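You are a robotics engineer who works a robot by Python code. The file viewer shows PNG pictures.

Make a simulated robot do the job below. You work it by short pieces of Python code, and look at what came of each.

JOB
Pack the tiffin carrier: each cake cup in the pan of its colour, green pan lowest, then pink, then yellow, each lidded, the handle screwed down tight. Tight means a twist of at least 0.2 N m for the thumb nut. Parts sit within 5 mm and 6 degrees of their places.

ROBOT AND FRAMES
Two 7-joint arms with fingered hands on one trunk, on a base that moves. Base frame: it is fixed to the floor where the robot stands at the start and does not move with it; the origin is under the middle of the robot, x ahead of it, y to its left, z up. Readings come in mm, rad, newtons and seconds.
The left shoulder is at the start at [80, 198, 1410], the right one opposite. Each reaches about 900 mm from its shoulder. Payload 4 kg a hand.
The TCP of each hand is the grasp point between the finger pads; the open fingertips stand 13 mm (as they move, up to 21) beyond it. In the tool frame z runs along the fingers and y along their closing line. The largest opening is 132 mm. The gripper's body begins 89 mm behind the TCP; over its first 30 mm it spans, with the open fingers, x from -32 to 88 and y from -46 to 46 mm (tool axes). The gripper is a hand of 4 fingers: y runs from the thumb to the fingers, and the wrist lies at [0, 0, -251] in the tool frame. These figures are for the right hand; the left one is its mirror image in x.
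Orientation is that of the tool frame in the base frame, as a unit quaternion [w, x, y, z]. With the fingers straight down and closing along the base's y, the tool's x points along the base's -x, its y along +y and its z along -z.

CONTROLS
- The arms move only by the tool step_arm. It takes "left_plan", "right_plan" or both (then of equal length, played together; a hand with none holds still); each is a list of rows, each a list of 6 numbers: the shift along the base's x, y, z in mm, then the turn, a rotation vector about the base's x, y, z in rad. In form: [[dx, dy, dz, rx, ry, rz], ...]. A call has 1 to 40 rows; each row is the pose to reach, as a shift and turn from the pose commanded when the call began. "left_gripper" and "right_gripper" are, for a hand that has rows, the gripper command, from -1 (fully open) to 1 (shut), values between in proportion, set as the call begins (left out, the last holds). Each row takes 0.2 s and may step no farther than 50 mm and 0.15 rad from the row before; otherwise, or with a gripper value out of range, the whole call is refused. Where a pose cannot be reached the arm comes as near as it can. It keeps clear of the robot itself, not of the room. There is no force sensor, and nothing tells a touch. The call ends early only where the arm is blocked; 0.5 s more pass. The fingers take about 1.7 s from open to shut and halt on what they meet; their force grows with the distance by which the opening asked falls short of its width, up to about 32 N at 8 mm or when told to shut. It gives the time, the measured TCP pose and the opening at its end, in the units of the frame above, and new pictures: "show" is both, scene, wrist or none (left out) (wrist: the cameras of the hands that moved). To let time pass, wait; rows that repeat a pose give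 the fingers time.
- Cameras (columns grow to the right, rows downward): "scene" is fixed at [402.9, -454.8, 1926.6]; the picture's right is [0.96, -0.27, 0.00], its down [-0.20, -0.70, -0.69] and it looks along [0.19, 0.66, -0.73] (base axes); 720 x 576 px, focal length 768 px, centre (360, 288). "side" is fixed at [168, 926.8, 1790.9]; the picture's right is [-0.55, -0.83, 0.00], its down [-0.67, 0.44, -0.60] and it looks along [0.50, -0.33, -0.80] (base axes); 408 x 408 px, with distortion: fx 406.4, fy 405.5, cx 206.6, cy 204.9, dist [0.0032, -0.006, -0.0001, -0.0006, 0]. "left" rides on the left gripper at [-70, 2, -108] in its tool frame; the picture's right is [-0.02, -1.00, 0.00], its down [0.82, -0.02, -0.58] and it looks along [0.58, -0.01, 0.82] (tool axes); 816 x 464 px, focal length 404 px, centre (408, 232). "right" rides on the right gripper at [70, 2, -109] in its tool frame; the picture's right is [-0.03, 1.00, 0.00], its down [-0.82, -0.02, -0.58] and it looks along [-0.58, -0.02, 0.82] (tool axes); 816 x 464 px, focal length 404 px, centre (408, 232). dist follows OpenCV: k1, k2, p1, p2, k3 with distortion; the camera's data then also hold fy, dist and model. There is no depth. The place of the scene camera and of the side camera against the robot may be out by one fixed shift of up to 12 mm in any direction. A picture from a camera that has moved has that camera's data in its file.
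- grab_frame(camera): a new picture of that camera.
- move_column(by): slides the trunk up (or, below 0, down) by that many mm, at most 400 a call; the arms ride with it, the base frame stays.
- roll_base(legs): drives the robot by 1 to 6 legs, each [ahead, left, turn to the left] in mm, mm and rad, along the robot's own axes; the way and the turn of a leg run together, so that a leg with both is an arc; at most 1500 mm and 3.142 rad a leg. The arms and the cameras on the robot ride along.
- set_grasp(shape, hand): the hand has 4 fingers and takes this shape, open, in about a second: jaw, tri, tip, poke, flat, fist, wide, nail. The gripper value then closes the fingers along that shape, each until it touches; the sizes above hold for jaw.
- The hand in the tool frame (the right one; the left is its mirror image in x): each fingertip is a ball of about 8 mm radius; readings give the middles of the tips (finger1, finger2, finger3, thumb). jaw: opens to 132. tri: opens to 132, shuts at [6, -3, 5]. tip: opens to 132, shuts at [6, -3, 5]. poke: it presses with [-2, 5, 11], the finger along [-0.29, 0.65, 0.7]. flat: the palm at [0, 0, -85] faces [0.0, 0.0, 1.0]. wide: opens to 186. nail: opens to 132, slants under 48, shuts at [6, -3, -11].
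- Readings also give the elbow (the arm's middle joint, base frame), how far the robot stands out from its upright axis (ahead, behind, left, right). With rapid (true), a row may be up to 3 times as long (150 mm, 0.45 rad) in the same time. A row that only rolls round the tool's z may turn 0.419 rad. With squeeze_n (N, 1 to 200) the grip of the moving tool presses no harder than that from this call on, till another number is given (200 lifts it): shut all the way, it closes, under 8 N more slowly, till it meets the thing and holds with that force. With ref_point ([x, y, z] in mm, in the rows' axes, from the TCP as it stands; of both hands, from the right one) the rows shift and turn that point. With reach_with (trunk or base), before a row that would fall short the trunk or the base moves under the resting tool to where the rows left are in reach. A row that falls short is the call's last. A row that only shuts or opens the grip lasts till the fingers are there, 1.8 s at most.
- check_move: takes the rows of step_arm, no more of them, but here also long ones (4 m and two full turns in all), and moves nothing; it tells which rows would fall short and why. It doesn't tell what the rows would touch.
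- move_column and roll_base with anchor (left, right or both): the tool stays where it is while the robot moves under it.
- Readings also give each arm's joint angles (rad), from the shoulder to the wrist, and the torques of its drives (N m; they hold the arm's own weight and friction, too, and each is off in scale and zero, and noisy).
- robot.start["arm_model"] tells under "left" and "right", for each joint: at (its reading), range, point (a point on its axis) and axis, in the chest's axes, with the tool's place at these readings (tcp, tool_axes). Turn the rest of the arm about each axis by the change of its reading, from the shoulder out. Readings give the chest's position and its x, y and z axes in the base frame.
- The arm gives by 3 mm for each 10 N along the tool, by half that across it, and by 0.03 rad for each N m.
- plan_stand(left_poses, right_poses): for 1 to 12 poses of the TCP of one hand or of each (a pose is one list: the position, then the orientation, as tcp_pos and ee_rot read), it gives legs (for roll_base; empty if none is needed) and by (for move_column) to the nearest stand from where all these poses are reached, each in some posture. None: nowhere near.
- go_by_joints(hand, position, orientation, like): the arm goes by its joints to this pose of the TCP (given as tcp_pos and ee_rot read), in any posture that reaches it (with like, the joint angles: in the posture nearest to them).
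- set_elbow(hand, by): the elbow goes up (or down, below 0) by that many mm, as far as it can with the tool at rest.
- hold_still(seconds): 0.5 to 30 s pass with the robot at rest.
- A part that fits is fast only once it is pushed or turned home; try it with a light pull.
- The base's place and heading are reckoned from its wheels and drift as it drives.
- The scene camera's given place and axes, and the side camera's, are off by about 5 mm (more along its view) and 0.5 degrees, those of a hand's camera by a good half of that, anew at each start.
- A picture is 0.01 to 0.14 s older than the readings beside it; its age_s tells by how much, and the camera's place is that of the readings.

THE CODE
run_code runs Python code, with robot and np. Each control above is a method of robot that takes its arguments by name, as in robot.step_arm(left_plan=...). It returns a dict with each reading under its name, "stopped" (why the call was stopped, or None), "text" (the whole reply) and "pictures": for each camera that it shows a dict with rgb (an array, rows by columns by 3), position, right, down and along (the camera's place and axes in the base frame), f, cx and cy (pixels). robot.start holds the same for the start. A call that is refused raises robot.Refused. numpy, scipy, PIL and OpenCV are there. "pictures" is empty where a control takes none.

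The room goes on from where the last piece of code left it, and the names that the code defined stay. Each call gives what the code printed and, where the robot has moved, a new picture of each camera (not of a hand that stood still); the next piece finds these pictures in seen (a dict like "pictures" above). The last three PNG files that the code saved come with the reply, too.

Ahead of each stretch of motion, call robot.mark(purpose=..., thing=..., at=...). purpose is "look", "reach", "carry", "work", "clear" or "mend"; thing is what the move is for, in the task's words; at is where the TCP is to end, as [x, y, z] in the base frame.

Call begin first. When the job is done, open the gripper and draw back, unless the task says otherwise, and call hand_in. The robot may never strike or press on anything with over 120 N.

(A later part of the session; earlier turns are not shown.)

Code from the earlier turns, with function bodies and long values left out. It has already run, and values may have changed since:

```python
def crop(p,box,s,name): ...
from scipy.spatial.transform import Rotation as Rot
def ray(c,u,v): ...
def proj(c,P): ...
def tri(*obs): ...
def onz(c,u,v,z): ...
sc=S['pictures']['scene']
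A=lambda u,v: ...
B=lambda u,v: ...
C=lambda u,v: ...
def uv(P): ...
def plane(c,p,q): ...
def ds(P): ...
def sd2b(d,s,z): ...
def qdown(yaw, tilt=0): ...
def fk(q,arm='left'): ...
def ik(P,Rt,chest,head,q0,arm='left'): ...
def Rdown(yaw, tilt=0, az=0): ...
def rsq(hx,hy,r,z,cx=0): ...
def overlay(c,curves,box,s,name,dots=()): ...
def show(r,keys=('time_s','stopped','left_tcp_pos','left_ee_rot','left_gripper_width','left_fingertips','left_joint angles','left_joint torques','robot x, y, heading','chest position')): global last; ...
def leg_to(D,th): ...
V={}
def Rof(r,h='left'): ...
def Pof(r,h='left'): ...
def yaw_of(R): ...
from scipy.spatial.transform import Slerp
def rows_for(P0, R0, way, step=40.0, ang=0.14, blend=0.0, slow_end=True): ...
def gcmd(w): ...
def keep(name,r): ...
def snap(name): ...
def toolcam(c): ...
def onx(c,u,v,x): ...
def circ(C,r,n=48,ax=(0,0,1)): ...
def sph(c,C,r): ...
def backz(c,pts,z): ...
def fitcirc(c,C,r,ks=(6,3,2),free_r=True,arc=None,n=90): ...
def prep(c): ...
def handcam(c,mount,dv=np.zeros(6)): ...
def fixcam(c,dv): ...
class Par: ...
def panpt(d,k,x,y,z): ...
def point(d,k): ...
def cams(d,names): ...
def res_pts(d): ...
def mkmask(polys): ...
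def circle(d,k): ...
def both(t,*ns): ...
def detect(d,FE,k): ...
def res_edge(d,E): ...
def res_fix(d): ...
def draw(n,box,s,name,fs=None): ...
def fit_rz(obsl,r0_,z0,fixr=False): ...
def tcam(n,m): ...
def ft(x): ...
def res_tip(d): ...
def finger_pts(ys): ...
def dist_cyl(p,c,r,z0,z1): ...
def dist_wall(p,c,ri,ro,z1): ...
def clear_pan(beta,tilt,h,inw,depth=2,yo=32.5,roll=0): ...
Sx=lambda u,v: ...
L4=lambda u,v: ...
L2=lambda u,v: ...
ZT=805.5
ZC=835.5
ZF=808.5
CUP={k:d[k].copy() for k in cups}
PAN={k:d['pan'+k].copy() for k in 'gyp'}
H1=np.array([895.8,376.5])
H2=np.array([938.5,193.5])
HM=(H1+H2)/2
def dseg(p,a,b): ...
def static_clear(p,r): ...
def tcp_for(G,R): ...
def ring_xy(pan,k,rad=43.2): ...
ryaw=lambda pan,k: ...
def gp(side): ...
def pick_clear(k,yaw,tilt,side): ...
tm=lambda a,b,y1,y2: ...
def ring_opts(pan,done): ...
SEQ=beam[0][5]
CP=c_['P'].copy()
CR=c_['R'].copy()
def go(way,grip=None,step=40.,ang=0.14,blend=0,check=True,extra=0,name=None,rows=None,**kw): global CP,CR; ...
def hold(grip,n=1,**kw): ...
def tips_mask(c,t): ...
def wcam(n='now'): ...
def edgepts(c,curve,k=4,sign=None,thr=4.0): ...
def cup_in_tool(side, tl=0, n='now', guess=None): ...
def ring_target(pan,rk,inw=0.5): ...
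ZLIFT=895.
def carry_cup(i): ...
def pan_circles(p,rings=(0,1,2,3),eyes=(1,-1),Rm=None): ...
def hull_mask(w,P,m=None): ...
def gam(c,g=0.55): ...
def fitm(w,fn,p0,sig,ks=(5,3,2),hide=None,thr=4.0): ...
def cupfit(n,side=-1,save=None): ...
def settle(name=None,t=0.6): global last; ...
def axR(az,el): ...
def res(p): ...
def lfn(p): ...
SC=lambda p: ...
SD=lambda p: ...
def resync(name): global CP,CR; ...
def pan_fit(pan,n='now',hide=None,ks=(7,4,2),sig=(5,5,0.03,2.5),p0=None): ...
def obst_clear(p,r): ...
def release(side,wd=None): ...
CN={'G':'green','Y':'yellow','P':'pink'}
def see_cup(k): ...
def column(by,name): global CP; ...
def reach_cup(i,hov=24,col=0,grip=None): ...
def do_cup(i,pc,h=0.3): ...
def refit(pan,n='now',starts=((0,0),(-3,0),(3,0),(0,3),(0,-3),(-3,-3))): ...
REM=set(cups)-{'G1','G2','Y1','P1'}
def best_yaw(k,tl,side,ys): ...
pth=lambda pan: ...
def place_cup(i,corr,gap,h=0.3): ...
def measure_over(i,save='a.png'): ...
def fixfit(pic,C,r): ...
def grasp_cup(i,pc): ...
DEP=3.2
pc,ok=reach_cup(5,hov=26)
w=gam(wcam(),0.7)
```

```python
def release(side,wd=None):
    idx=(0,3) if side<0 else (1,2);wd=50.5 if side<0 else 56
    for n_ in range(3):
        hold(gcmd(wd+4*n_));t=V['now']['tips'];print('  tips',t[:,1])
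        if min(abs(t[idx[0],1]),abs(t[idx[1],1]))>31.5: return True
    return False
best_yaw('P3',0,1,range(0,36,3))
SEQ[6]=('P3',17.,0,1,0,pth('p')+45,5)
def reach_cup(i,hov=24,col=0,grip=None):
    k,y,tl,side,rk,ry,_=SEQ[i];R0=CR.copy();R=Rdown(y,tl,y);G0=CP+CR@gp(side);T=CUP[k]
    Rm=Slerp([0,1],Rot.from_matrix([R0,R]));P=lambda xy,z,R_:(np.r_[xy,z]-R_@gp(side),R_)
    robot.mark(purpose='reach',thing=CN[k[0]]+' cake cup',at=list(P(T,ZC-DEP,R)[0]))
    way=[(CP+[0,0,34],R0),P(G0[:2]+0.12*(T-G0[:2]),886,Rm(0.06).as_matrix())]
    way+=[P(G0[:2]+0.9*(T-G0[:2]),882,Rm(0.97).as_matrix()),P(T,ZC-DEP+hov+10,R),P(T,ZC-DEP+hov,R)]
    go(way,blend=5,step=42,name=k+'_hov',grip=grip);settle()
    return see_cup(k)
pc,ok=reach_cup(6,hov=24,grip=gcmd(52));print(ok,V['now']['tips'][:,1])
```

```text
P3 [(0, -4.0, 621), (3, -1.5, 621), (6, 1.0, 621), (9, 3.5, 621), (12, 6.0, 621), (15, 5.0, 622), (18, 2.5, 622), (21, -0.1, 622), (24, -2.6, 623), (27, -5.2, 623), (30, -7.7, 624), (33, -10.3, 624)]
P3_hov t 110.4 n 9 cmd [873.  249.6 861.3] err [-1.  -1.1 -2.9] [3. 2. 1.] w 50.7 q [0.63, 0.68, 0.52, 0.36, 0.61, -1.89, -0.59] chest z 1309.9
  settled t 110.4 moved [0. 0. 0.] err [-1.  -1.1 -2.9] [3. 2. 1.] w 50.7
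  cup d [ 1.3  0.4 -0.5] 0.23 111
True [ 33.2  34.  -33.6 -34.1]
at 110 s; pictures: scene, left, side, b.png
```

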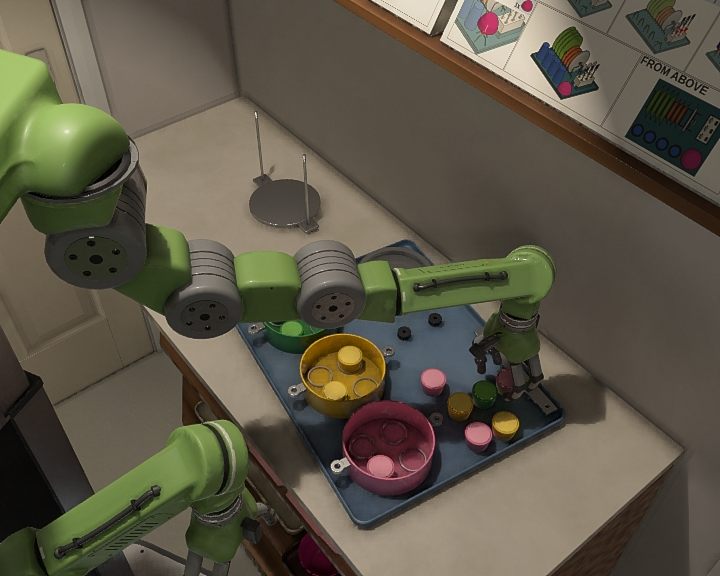

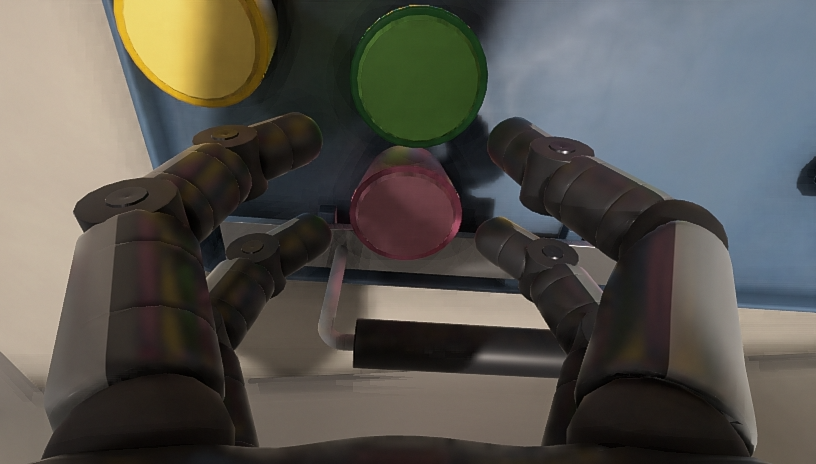

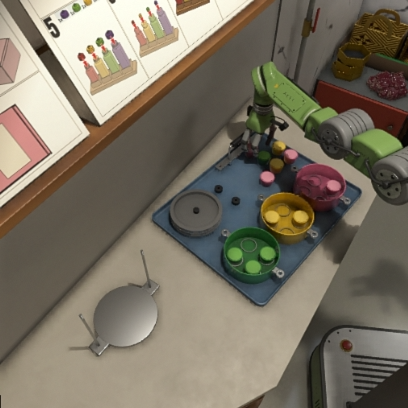

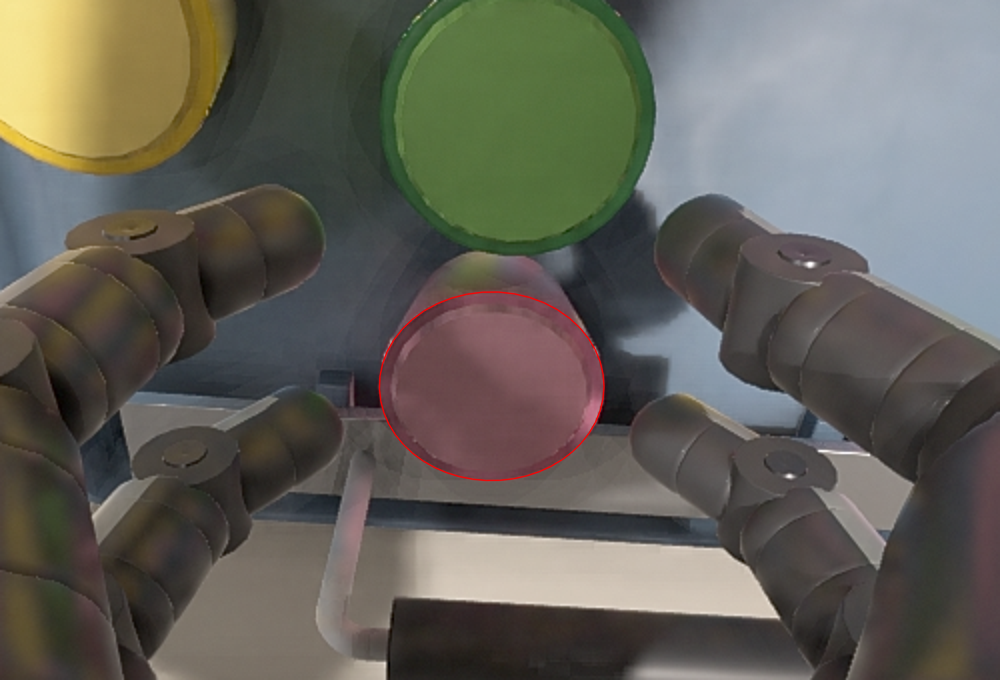

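```python
def carry_cup(i,back=None):
    k,y,tl,side,rk,ry,_=SEQ[i];pan=k[0].lower();R0=CR.copy();G0=CP+CR@gp(side)
    R=Rdown(ry,tl,ry);T=ring_target(pan,rk);zf=G0[2]+(ZF-ZT)
    Rm=Slerp([0,1],Rot.from_matrix([R0,R]))
    P=lambda xy,z,R_:(np.r_[xy,z]-R_@gp(side),R_)
    robot.mark(purpose='carry',thing=CN[k[0]]+' cake cup',at=list(P(T,zf,R)[0]))
    rest=[P(G0[:2]+0.93*(T-G0[:2]),ZLIFT+2,Rm(0.97).as_matrix()),P(T,ZLIFT-8,R),P(T,zf+17,R)]
    if back is None:
        go([P(G0[:2],ZLIFT-14,R0),P(G0[:2]+0.12*(T-G0[:2]),ZLIFT+3,Rm(0.05).as_matrix())]+rest,blend=6,step=42,name=k+'_over')
    else:
        b=np.array(back);pre=[np.r_[b*s_,z] for s_,z in((1.5,7),(4,17),(7,28),(11,41))]
        rows=[[float(v) for v in np.r_[p,0,0,0]] for p in pre]
        r2=rows_for(CP+pre[-1],R0,[P(G0[:2]+b*30+0.08*(T-G0[:2]),ZLIFT+2,Rm(0.03).as_matrix())]+rest,42,0.14,6)
        rows+=[[float(v) for v in np.array(r_)+np.r_[pre[-1],0,0,0]] for r_ in r2]
        go(None,rows=rows,name=k+'_over')
SEQ[6]=('P3',13.,0,1,0,pth('p')+45,5)
grasp_cup(6,pc);carry_cup(6,back=[-0.974,-0.227]);settle();corr,gap,pp,ok=measure_over(6)
if ok: print(place_cup(6,corr,gap))
```

```text
v56 t 111.5 n 3 cmd [874.  251.6 838.5] err [ 0.8  0.4 -1.1] [-1. -5.  3.] w 50.7 q [0.63, 0.71, 0.44, 0.37, 0.57, -1.81, -0.7] chest z 1309.9
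  cup - pinch [-0.1 -0.7 -0.5] (0.27, 88)
P3_grip t 112.6 n 1 cmd [874.  251.6 838.5] err [ 0.7  0.3 -1.2] [-1. -5.  3.] w 37.9 q [0.63, 0.71, 0.44, 0.37, 0.57, -1.81, -0.7] chest z 1309.9
  tips [ 24.3  28.8 -29.2 -25.4]
P3_over t 115.9 n 13 cmd [657.9 206.2 858.5] err [-2.2  0.8 -1.3] [ 7. -0.  4.] w 38.1 q [0.47, -0.55, 1.46, 0.85, 0.76, -2.19, 0.44] chest z 1306.0
  settled t 115.9 moved [-0.1  0.   0.1] err [-2.3  0.9 -1.2] [ 7. -0.  4.] w 38.1
  in hand [17.9  0.3  2.4] swing 0.5 0.32 83 | pan d [-0.1 -0.9] 0.14 -0.6 0.26 362 | corr [ 2.1 -1.3] gap 17.1
v59 t 117.3 n 4 cmd [659.1 204.9 841.2] err [-2.3  0.1  0.2] [7. 0. 3.] w 37.9 q [0.46, -0.53, 1.41, 0.84, 0.73, -2.13, 0.42] chest z 1306.0
  in hand [17.6 -0.   2.1] swing 0.2 0.18 78 | pan d [-0.5 -0.2] 0.11 0.6 0.3 288 | corr [1.  1.5] gap 0.4
v60 t 118.6 n 1 cmd [659.1 204.9 841.2] err [-2.6  0.   0.5] [ 7. -0.  3.] w 54.4 q [0.46, -0.53, 1.41, 0.84, 0.73, -2.13, 0.42] chest z 1306.0
  tips [ 35.7  32.6 -33.9 -36.1]
  settled t 118.6 moved [0. 0. 0.] err [-2.6  0.   0.5] [ 7. -0.  3.] w 54.4
pan p [-0.4 -0.1] 0.0 0.5 0.32 284
   cup 2 off [-1.5 -0.6 -0.1] 0.18 37
   cup 0 off [-0.7 -1.7 -0.2] 0.19 92
True
at 119 s; pictures: scene, left, side, a.png
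```

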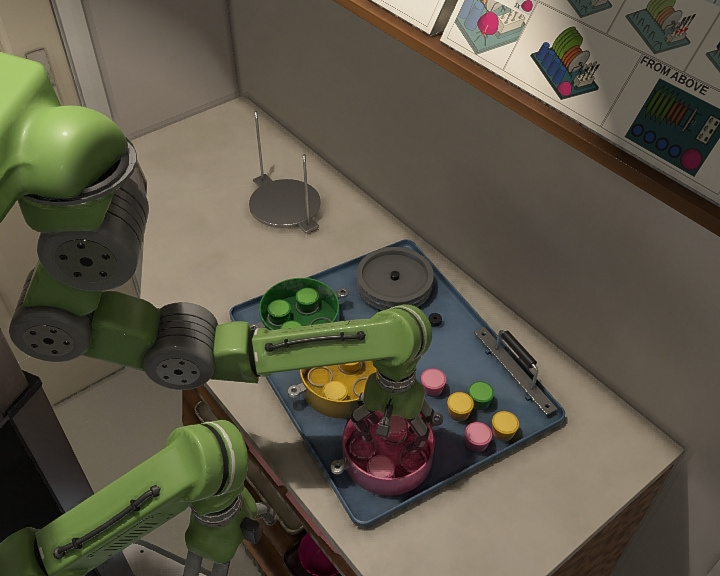

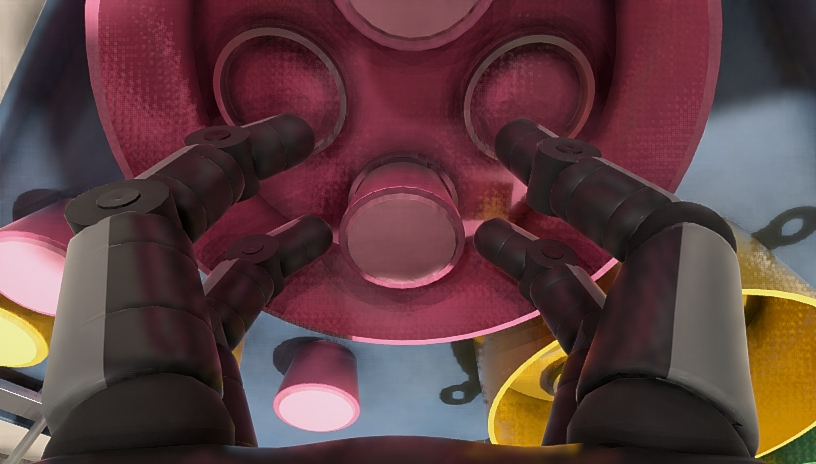

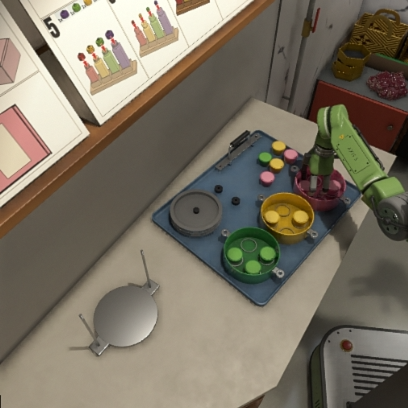

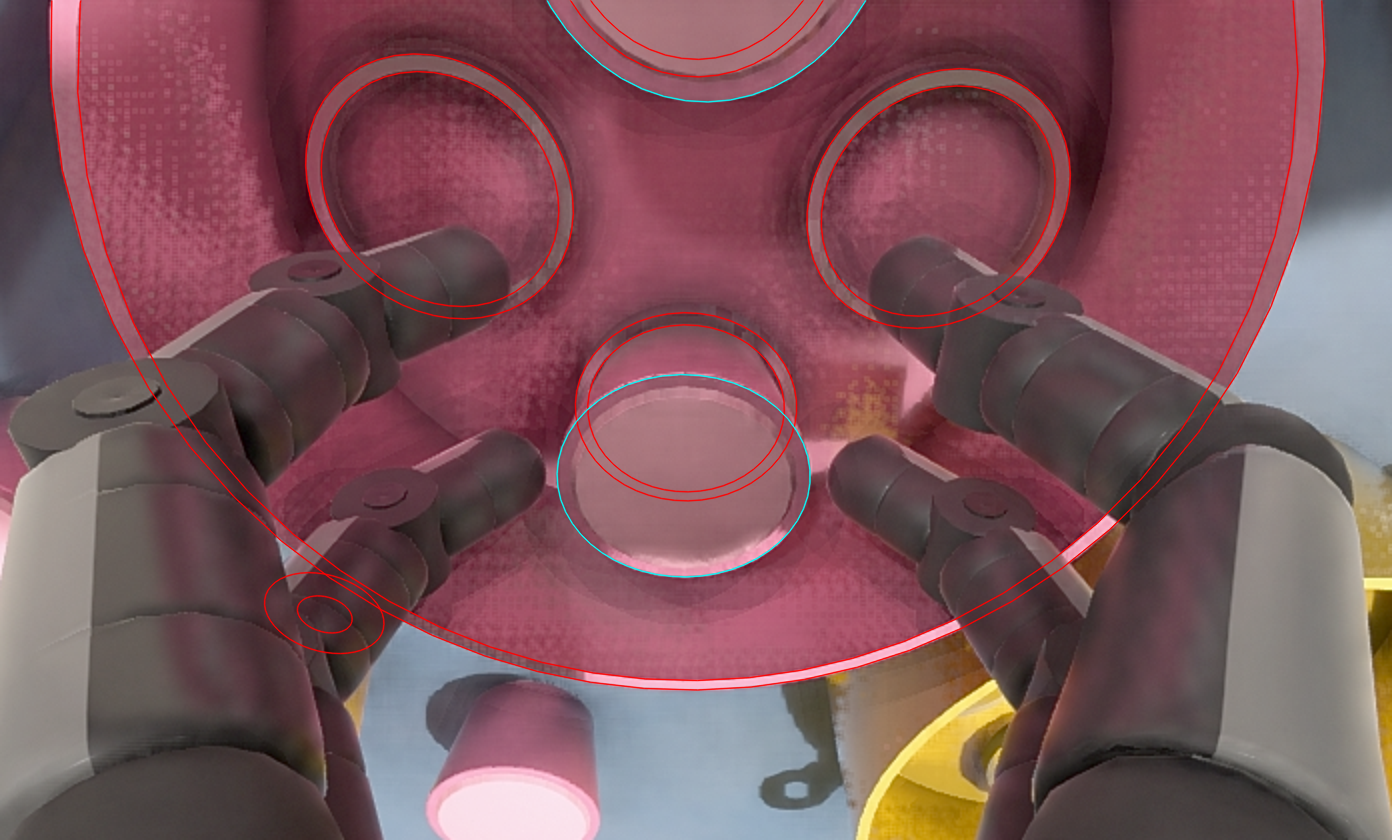

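```python
for j in sorted(REM):
    c=SC(seen['scene']);o=[fitm(dict(c),lambda p:[(np.r_[p,ZC],22.4)],CUP[j]+s_,[8,8],ks=(2.5,1.5,1.5)) for s_ in((0,0),(-4,0),(0,-4),(-4,-4),(0,4),(-4,4))];b=max(o,key=lambda x:x[2]);print(j,b[0]-CUP[j],b[2])
    if np.linalg.norm(b[0]-CUP[j])>2.5: CUP[j]=b[0]
best_yaw('P2',17,-1,range(-40,60,10))
SEQ[7]=('P2',30.,17,-1,1,pth('p')-41,5);DEP=2.0
```

```text
G4 [-6.9 -2.6] 41
P2 [-0.3 -0.7] 67
P4 [ 0.1 -0.3] 63
Y3 [-0.1 -0.3] 67
Y4 [-0.1 -0.2] 67
P2 [(-40, 0.7, 484), (-30, 0.1, 478), (-20, 0.1, 474), (-10, 0.1, 471), (0, 2.2, 470), (10, 1.9, 471), (20, -0.8, 474), (30, -1.1, 478), (40, 0.7, 484), (50, 4.4, 490)]
at 119 s; pictures: none, as the robot has not moved
```

```python
import itertools
ys=np.arange(-75,160,7.5);TB={}
sh1=np.array([292,294,1306.]);sh2=np.array([243,285,1351.])
for k in REM:
    for y in ys:
        sc_,nb=pick_clear(k,y,17,-1);R=Rdown(y,17,y);wr=np.r_[CUP[k],ZC]-R@gp(-1)-251*R[:,2]
        TB[k,y]=(sc_,{j:nb[j] for j in REM if j!=k},np.linalg.norm(wr-sh1),np.linalg.norm(wr-sh2))
out=[]
for order in itertools.permutations(sorted(REM)):
    for fy in((1,3),(3,1)):
        for fp in((1,3),(3,1)):
            it={'Y':iter(fy),'P':iter(fp),'G':iter((3,))};rem=set(REM);yw=58.;pos=ring_xy('p',0);cst=0;seq=[]
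            for n,k in enumerate(order):
                rk=next(it[k[0]]);pan=k[0].lower();ry=pth(pan)+(-41 if rk==1 else 139);rp=ring_xy(pan,rk);rem.discard(k);o=[]
                for y in ys:
                    sc_,nb,r1,r2=TB[k,y];cl=min([sc_]+[nb[j] for j in rem]+[6])
                    if cl>3 and(r1 if n==0 else r2)<625: o.append((tm(pos,CUP[k],yw,y)+tm(CUP[k],rp,y,ry)+0.5*(6-cl)**2,y,cl))
                if not o: cst=1e9;break
                c_,y,cl=min(o);cst+=c_;yw=ry;pos=rp;seq.append((k,float(y),17,-1,rk,round(float(ry),1),round(float(cl),1)))
            out.append((cst,seq))
out.sort(key=lambda x:x[0])
for o in out[:4]: print(round(o[0],1),o[1])
```

```text
79.6 [('Y4', 30.0, 17, -1, 1, -29.0, 6.0), ('P4', -30.0, 17, -1, 1, -28.2, 6.0), ('G4', 30.0, 17, -1, 3, 152.5, 6.0), ('P2', 135.0, 17, -1, 3, 151.8, 6.0), ('Y3', 82.5, 17, -1, 3, 151.0, 6.0)]
86.7 [('G4', 45.0, 17, -1, 3, 152.5, 6.0), ('P2', 135.0, 17, -1, 3, 151.8, 6.0), ('Y3', 82.5, 17, -1, 3, 151.0, 6.0), ('P4', 15.0, 17, -1, 1, -28.2, 5.2), ('Y4', -30.0, 17, -1, 1, -29.0, 6.0)]
87.3 [('G4', 45.0, 17, -1, 3, 152.5, 6.0), ('P2', 135.0, 17, -1, 3, 151.8, 6.0), ('Y3', 82.5, 17, -1, 3, 151.0, 6.0), ('Y4', 15.0, 17, -1, 1, -29.0, 6.0), ('P4', -30.0, 17, -1, 1, -28.2, 6.0)]
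87.6 [('Y4', 30.0, 17, -1, 1, -29.0, 6.0), ('P2', -52.5, 17, -1, 1, -28.2, 6.0), ('G4', 30.0, 17, -1, 3, 152.5, 6.0), ('Y3', 82.5, 17, -1, 3, 151.0, 6.0), ('P4', 75.0, 17, -1, 3, 151.8, 6.0)]
at 119 s; pictures: none, as the robot has not moved
```

```python
SEQ[7:]=out[0][1];DEP=2.0
pc,ok=reach_cup(7,hov=24,grip=gcmd(52));print(ok)
if ok:
    grasp_cup(7,pc)
    robot.mark(purpose='carry',thing='yellow cake cup',at=list(np.r_[ring_xy('y',1),ZF+30]-Rdown(-29,17,-29)@gp(-1)))
    column(50,'Y4_up');print(cupfit('now',-1)[:3])
    r=robot.roll_base(legs=[[-32,-38,0]]);show(r,('stopped','robot x, y, heading'));resync('Y4_back')
    w=gam(wcam(),0.7);w.pop('sm');cv=[]
    for j in REM:
        try:
            p,r_,n_=fitm(w,lambda p:[(p,22.4),(p-[0,0,0.2],20.0)],np.r_[CUP[j],ZC],[3,3,0.7],ks=(6,3,2),thr=3);print(j,p-np.r_[CUP[j],ZC],r_,n_);cv.append((circ(p,22.4),(255,0,0)))
        except Exception as e: pass
    overlay(w,cv+[(circ(np.r_[H2,818.8],3.5),(0,255,255)),(circ(np.r_[H1,818.8],3.5),(0,255,255))],(0,0,816,420),2,'b.png')
```

```text
Y4_hov t 120.7 n 8 cmd [861.9 180.8 867.6] err [-1.4  0.2  1. ] [ 4. -3.  2.] w 52.1 q [0.42, 0.3, 0.83, 0.58, 0.35, -1.81, -0.2] chest z 1305.4
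  settled t 120.7 moved [0. 0. 0.] err [-1.4  0.2  1. ] [ 4. -3.  2.] w 52.1
  cup d [ 1.2 -0.3  0. ] 0.24 112
True
v62 t 121.7 n 3 cmd [863.4 180.6 843.1] err [-1.1 -1.9 -0.6] [ 2. -3.  2.] w 52.1 q [0.41, 0.33, 0.75, 0.56, 0.31, -1.72, -0.22] chest z 1305.4
  cup - pinch [1.8 2.4 0.2] (0.56, 59)
Y4_grip t 123.0 n 1 cmd [863.4 180.6 843.1] err [-1.  -1.7 -0.6] [ 2. -3.  2.] w 35.7 q [0.41, 0.33, 0.75, 0.56, 0.31, -1.72, -0.22] chest z 1305.4
  tips [ 28.   15.6 -15.9 -28.3]
Y4_up [863.1 179.  892.6] 30.1 [0.41, 0.32, 0.76, 0.56, 0.31, -1.72, -0.22] [106.2, 192.3, 1355.3] [500.5, 229.9, 1152.6]
  column 50 moved [ 0.7  0.1 50.1]
(array([-16.5,   0.4,   3.1]), np.float64(-0.7), (0.32, 76))
stopped None
robot x, y, heading [55.0, 184.2, -0.703]
Y4_back [810.1 169.8 895.8] 30.2 [0.41, 0.32, 0.76, 0.56, 0.31, -1.72, -0.22] [51.0, 183.5, 1354.3] [452.8, 218.8, 1150.4]
G4 [ 0.3  1.1 -0.2] 0.87 19
Y3 [ 1.3 -0.4  0.3] 0.25 65
P2 [ 1.1 -0.1 -0.1] 0.23 101
P4 [-1.3 -1.3  1.1] 0.58 34
at 126 s; pictures: scene, right, left, side, b.png
```

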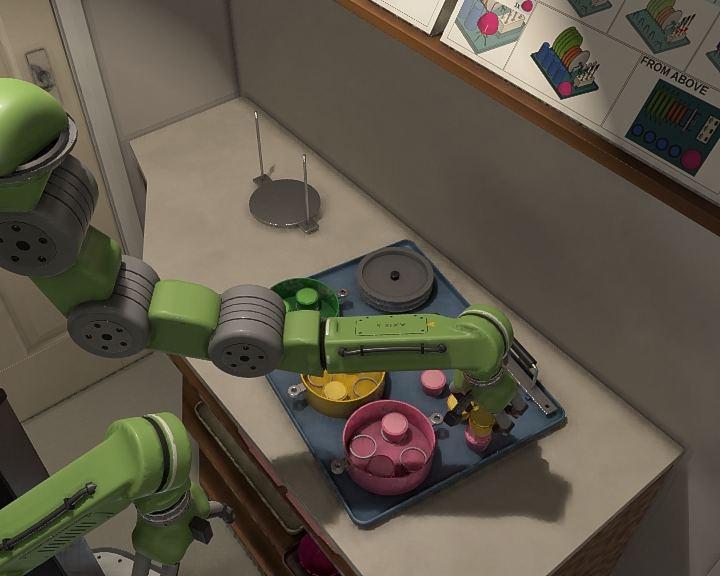

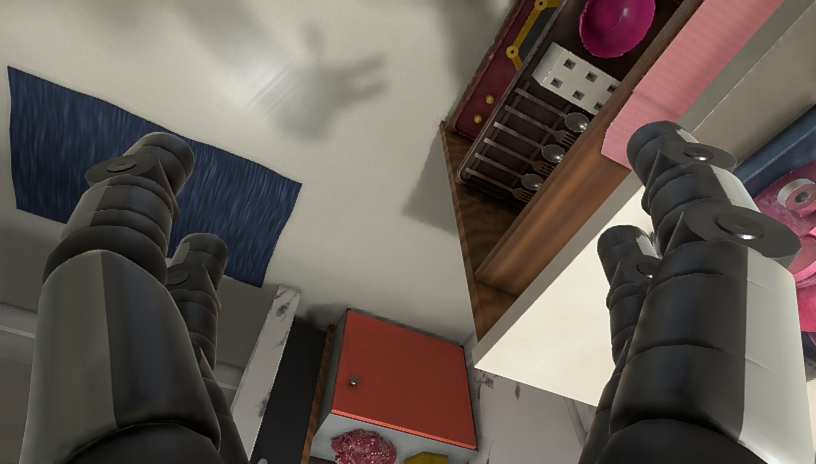

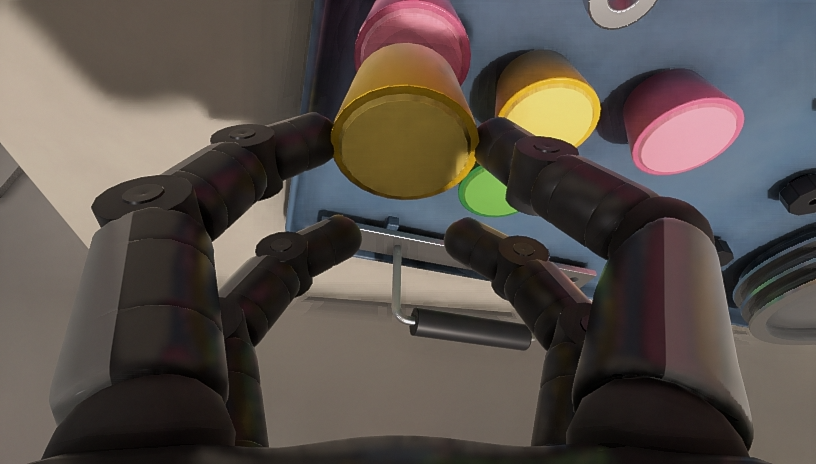

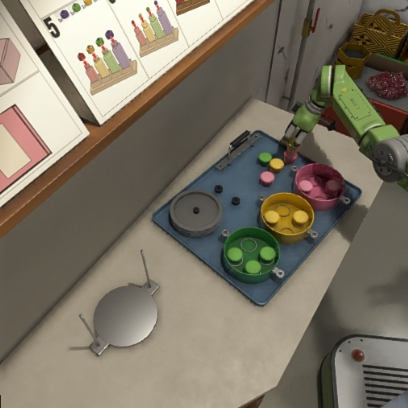

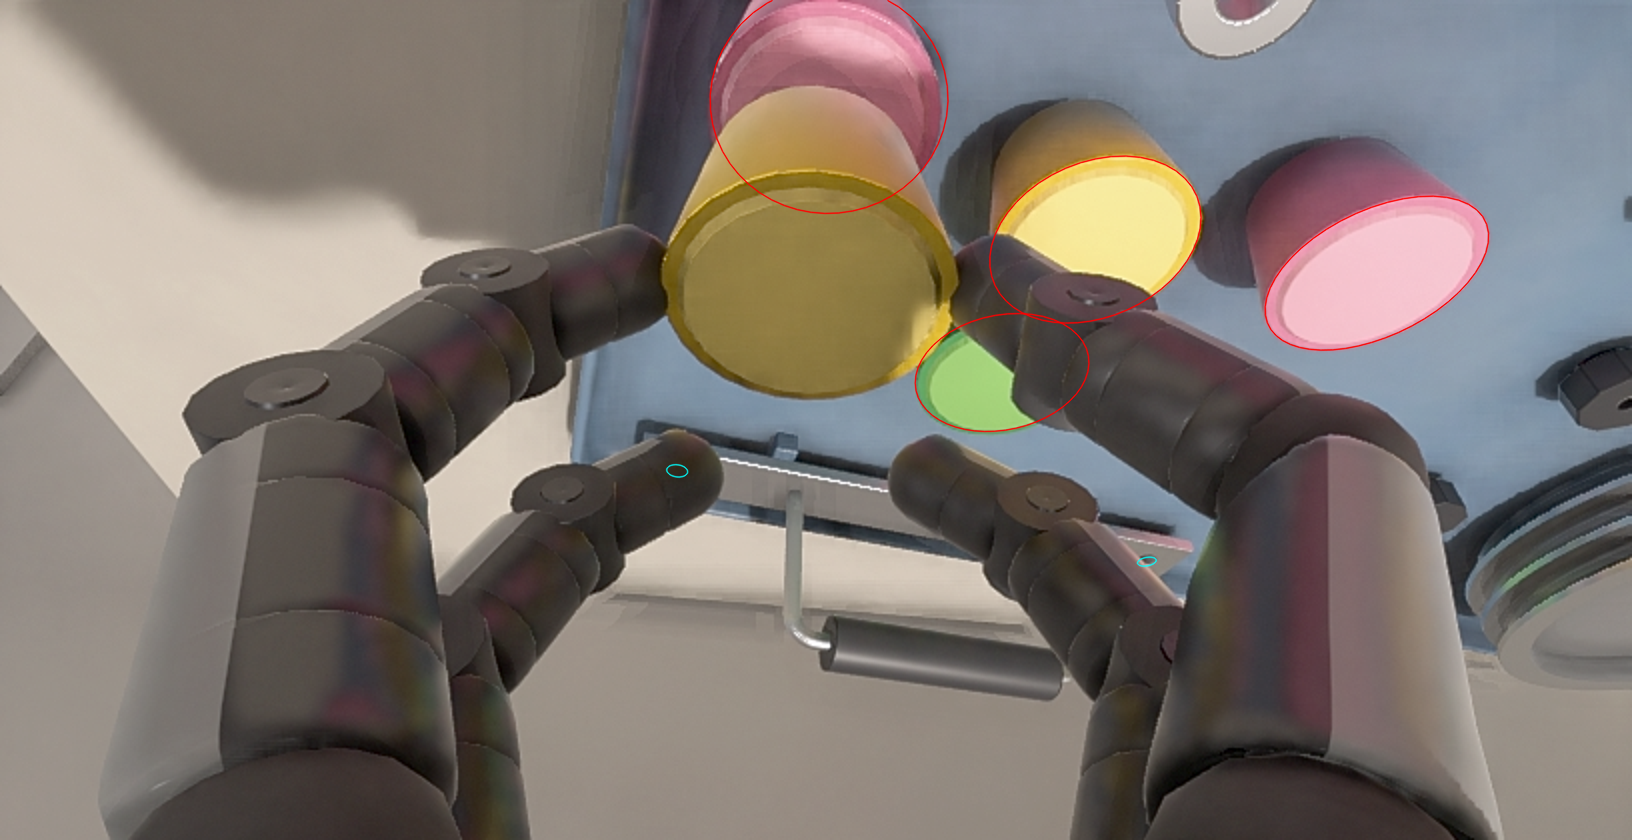

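```python
def shift_all(dxy):
    global H1,H2,HM
    for j in CUP: CUP[j]=CUP[j]+dxy
    for j in PAN: PAN[j]=PAN[j]+np.r_[dxy,0]
    H1=H1+dxy;H2=H2+dxy;HM=HM+dxy
shift_all(np.array([0.8,-0.2]))
k,y,tl,side,rk,ry,_=SEQ[7];R=Rdown(ry,tl,ry);R0=CR.copy();G0=CP+CR@gp(side);T=ring_target('y',1)-(R@[1.7,0.4,0])[:2];Rm=Slerp([0,1],Rot.from_matrix([R0,R]))
P=lambda xy,z,R_:(np.r_[xy,z]-R_@gp(side),R_)
go([P(G0[:2]+0.1*(T-G0[:2]),ZLIFT+3,Rm(0.08).as_matrix()),P(G0[:2]+0.93*(T-G0[:2]),ZLIFT+2,Rm(0.97).as_matrix()),P(T,ZLIFT-8,R),P(T,ZF+30-DEP+17,R)],blend=6,step=36,name='Y4_over');settle()
corr,gap,pp,ok=measure_over(7)
if ok: print(place_cup(7,corr,gap,h=2.3))
```

```text
Y4_over t 128.5 n 11 cmd [589.2 362.8 863.6] err [ 1.6  2.2 -4.8] [ 3.  2. -1.] w 35.5 q [1.09, -0.64, 1.06, 1.34, 0.84, -1.9, -1.84] chest z 1353.2
  settled t 128.5 moved [0. 0. 0.] err [ 1.6  2.2 -4.8] [ 3.  2. -1.] w 35.5
  in hand [-16.3   0.4   2.8] swing -1.5 0.41 67 | pan d [-0.3 -0. ] 0.03 -1.0 0.28 235 | corr [-1.3 -2.6] gap 13.9
v67 t 129.6 n 3 cmd [588.8 360.8 850.1] err [ 3.5  2.  -3. ] [6. 2. 0.] w 36.5 q [1.08, -0.63, 1.02, 1.33, 0.82, -1.86, -1.86] chest z 1353.2
  in hand [-16.6   0.7   2.1] swing -2.3 0.57 49 | pan d [0.6 0.3] 0.05 -0.6 0.31 246 | corr [-1.3 -0.1] gap 2.4
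v68 t 131.2 n 1 cmd [588.8 360.8 850.1] err [ 3.1  1.3 -1.2] [ 3. -2. -1.] w 53.5 q [1.08, -0.63, 1.02, 1.33, 0.82, -1.86, -1.86] chest z 1353.2
  tips [ 33.1  33.7 -32.6 -35.8]
  settled t 131.2 moved [0. 0. 0.] err [ 3.1  1.3 -1.2] [ 3. -2. -1.] w 53.5
pan y [-1.5  1.8] -0.68 0.3 0.26 298
   cup 2 off [-1.6 -0.8  1. ] 0.23 24
   cup 0 off [-0.6 -1.8  0. ] 0.17 56
   cup 1 off [ 1.4 -1.3 -0.2] 0.34 80
True
at 131 s; pictures: scene, right, left, side, a.png
```

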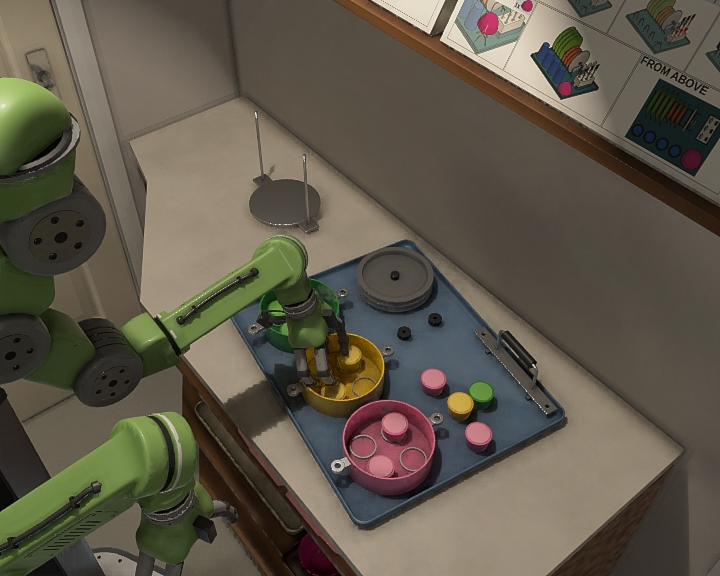

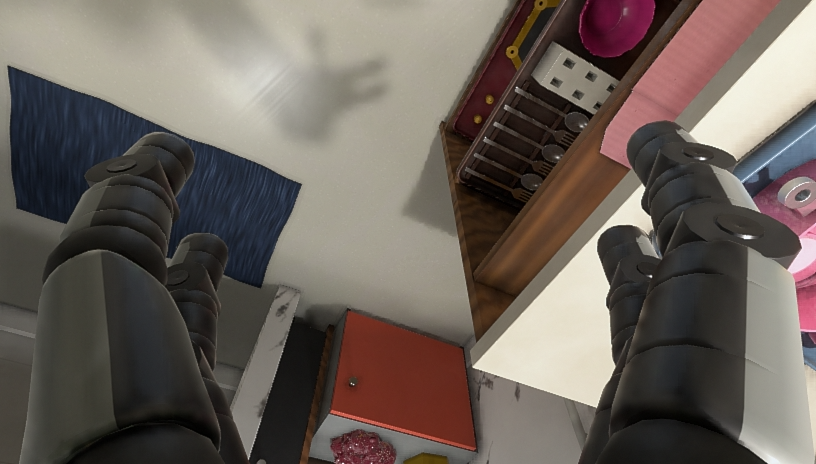

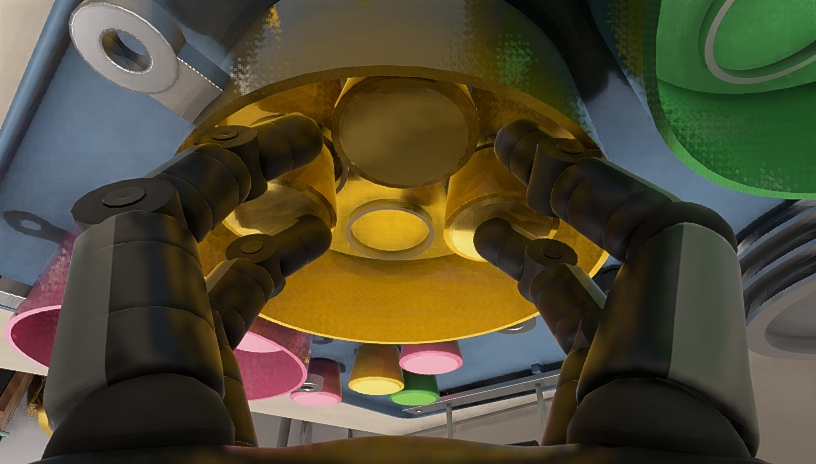

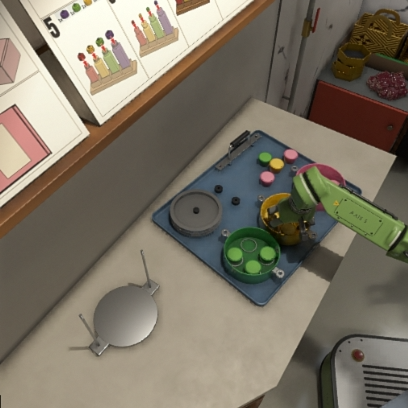

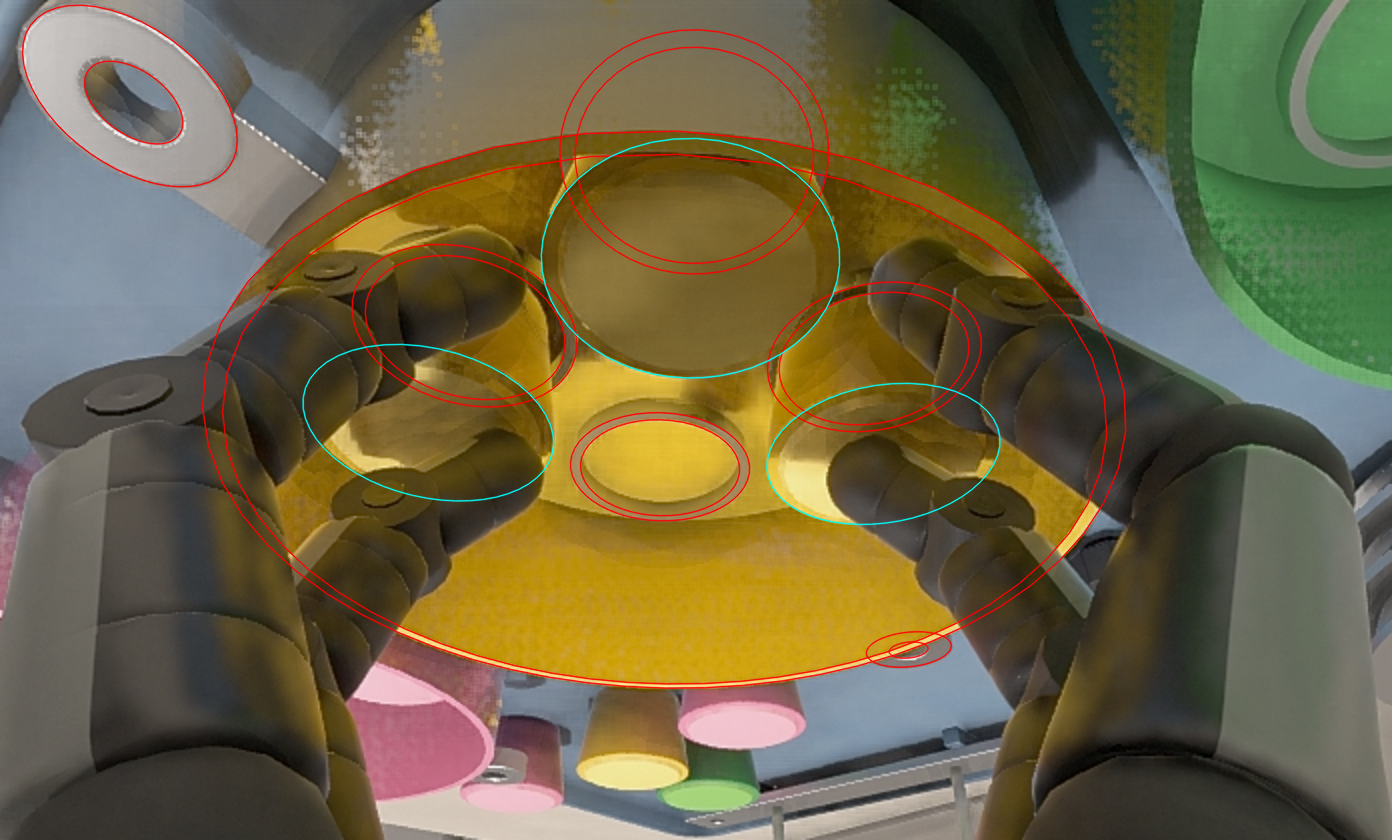

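```python
CP=CP+[2,1.5,-3]
pc,ok=reach_cup(8,hov=24)
if ok: print(do_cup(8,pc,h=2.3))
```

```text
P4_hov t 133.7 n 10 cmd [810.5 157.  867.6] err [ 2.1 -0.1  2.2] [ 5.  2. -2.] w 49.3 q [0.52, 0.27, 0.72, 0.64, 0.58, -1.61, -1.45] chest z 1354.9
  settled t 133.7 moved [0. 0. 0.] err [ 2.1 -0.1  2.2] [ 5.  2. -2.] w 49.3
  cup d [ 0.3 -0.8  0.2] 0.19 111
v70 t 134.7 n 3 cmd [809.6 156.6 842.6] err [1.4 0.2 1.5] [ 2.  2. -2.] w 49.3 q [0.52, 0.3, 0.65, 0.62, 0.55, -1.52, -1.49] chest z 1354.9
  cup - pinch [-0.1 -0.1 -0.2] (0.3, 95)
P4_grip t 135.8 n 1 cmd [809.6 156.6 842.6] err [1.4 0.2 1.4] [ 2.  2. -2.] w 35.3 q [0.52, 0.3, 0.65, 0.62, 0.55, -1.52, -1.49] chest z 1354.9
  tips [ 29.1  15.8 -15.6 -27.5]
P4_over t 137.9 n 8 cmd [623.6 200.5 862.6] err [ 4.9 -1.4 -0.8] [ 1.  5. -3.] w 35.6 q [0.55, -0.59, 1.08, 1.27, 0.66, -1.79, -1.35] chest z 1354.0
  settled t 137.9 moved [0. 0. 0.] err [ 4.9 -1.4 -0.8] [ 1.  5. -3.] w 35.6
  in hand [-17.5   1.4   3.3] swing 1.6 0.39 61 | pan d [ 0.5 -1.2] -0.14 -0.1 0.3 259 | corr [-4.3  1.8] gap 15.3
v73 t 139.0 n 3 cmd [621.4 201.6 849.3] err [2.  0.  0.2] [ 1.  3. -3.] w 35.6 q [0.56, -0.59, 1.05, 1.27, 0.64, -1.74, -1.38] chest z 1353.9
  in hand [-17.6   1.1   3.1] swing 1.0 0.62 43 | pan d [ 0.  -0.4] -0.27 -0.2 0.26 221 | corr [ 0.5 -0.2] gap 3.1
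v74 t 140.5 n 1 cmd [621.4 201.6 849.3] err [2.4 0.5 1.4] [ 2.  6. -4.] w 51.7 q [0.55, -0.59, 1.05, 1.27, 0.64, -1.75, -1.38] chest z 1353.9
  tips [ 35.6  33.3 -32.5 -35.6]
  settled t 140.5 moved [0. 0. 0.] err [2.4 0.5 1.4] [ 2.  6. -4.] w 51.7
pan p [-1.9  1.6] 0.24 0.2 0.33 288
   cup 2 off [-1.9 -0.2  0.4] 0.18 29
   cup 0 off [-0.7 -1.7  0. ] 0.18 59
   cup 1 off [ 0.  -0.6  0.2] 0.44 72
True
at 140 s; pictures: scene, left, side, b.png, a.png
```

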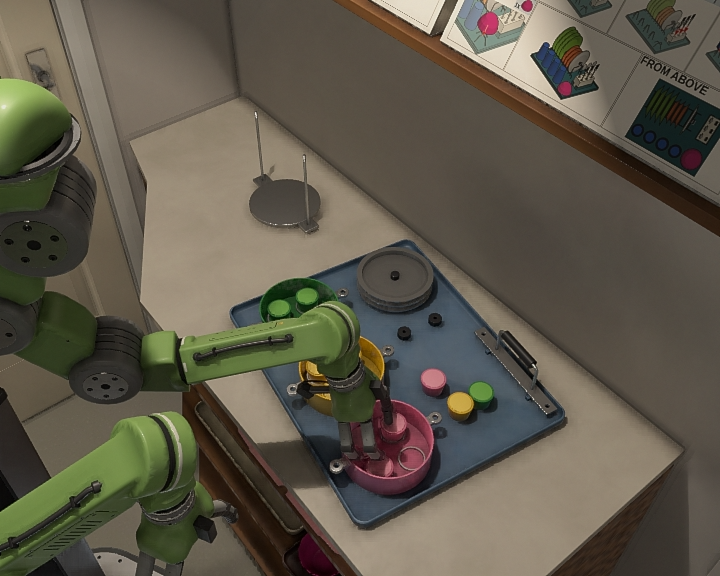

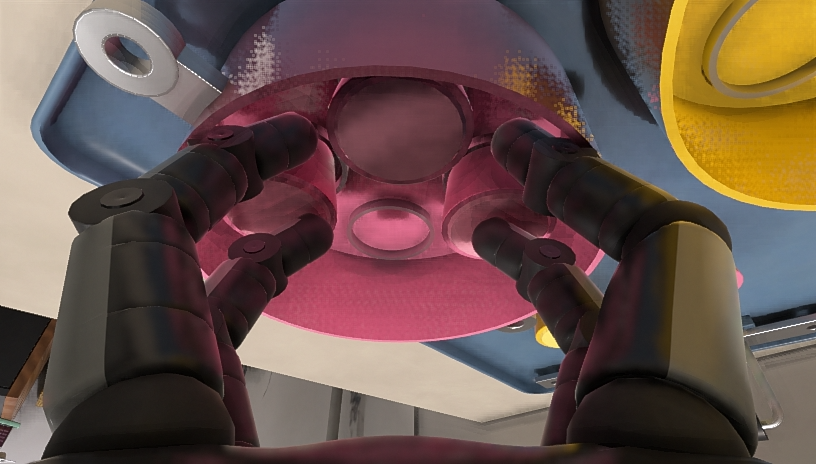

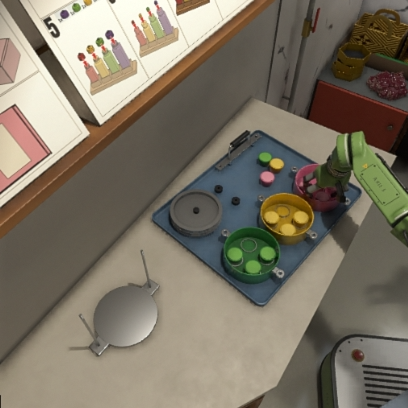

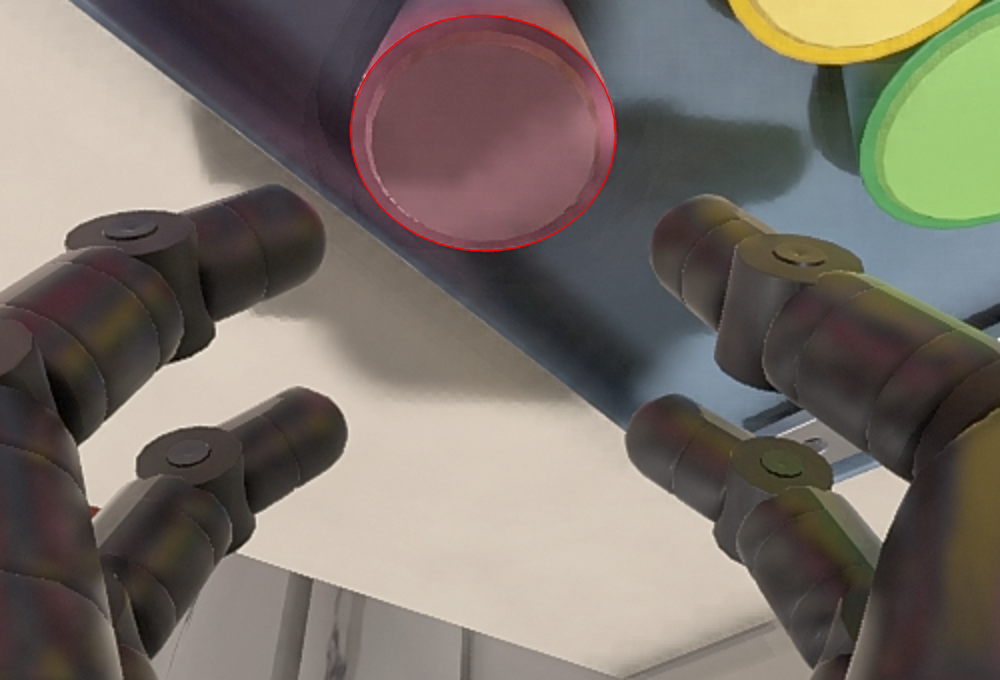

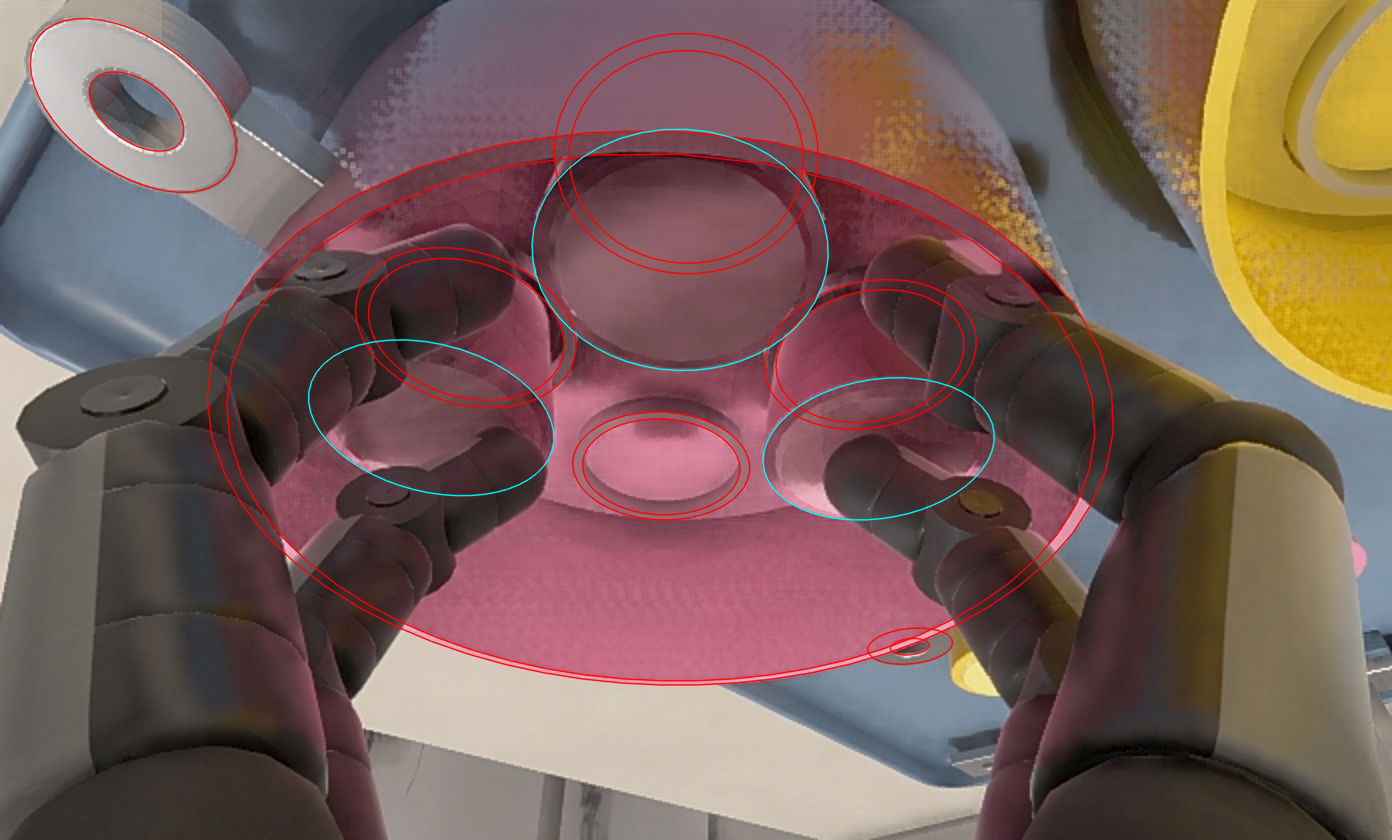

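```python
CP=CP+[1.8,0,0.8]
pc,ok=reach_cup(9,hov=24)
if ok: print(do_cup(9,pc,h=2.3))
```

```text
G4_hov t 143.0 n 10 cmd [847.9 248.6 867.6] err [0.3 0.5 2.7] [ 3.  4. -2.] w 50.2 q [0.57, 0.47, 0.62, 0.45, 0.27, -1.56, -0.43] chest z 1352.9
  settled t 143.0 moved [0. 0. 0.] err [0.3 0.5 2.7] [ 3.  4. -2.] w 50.2
  cup d [-0.5  1.2  0.1] 0.94 35
at 143 s; pictures: scene, left, side, b.png
```

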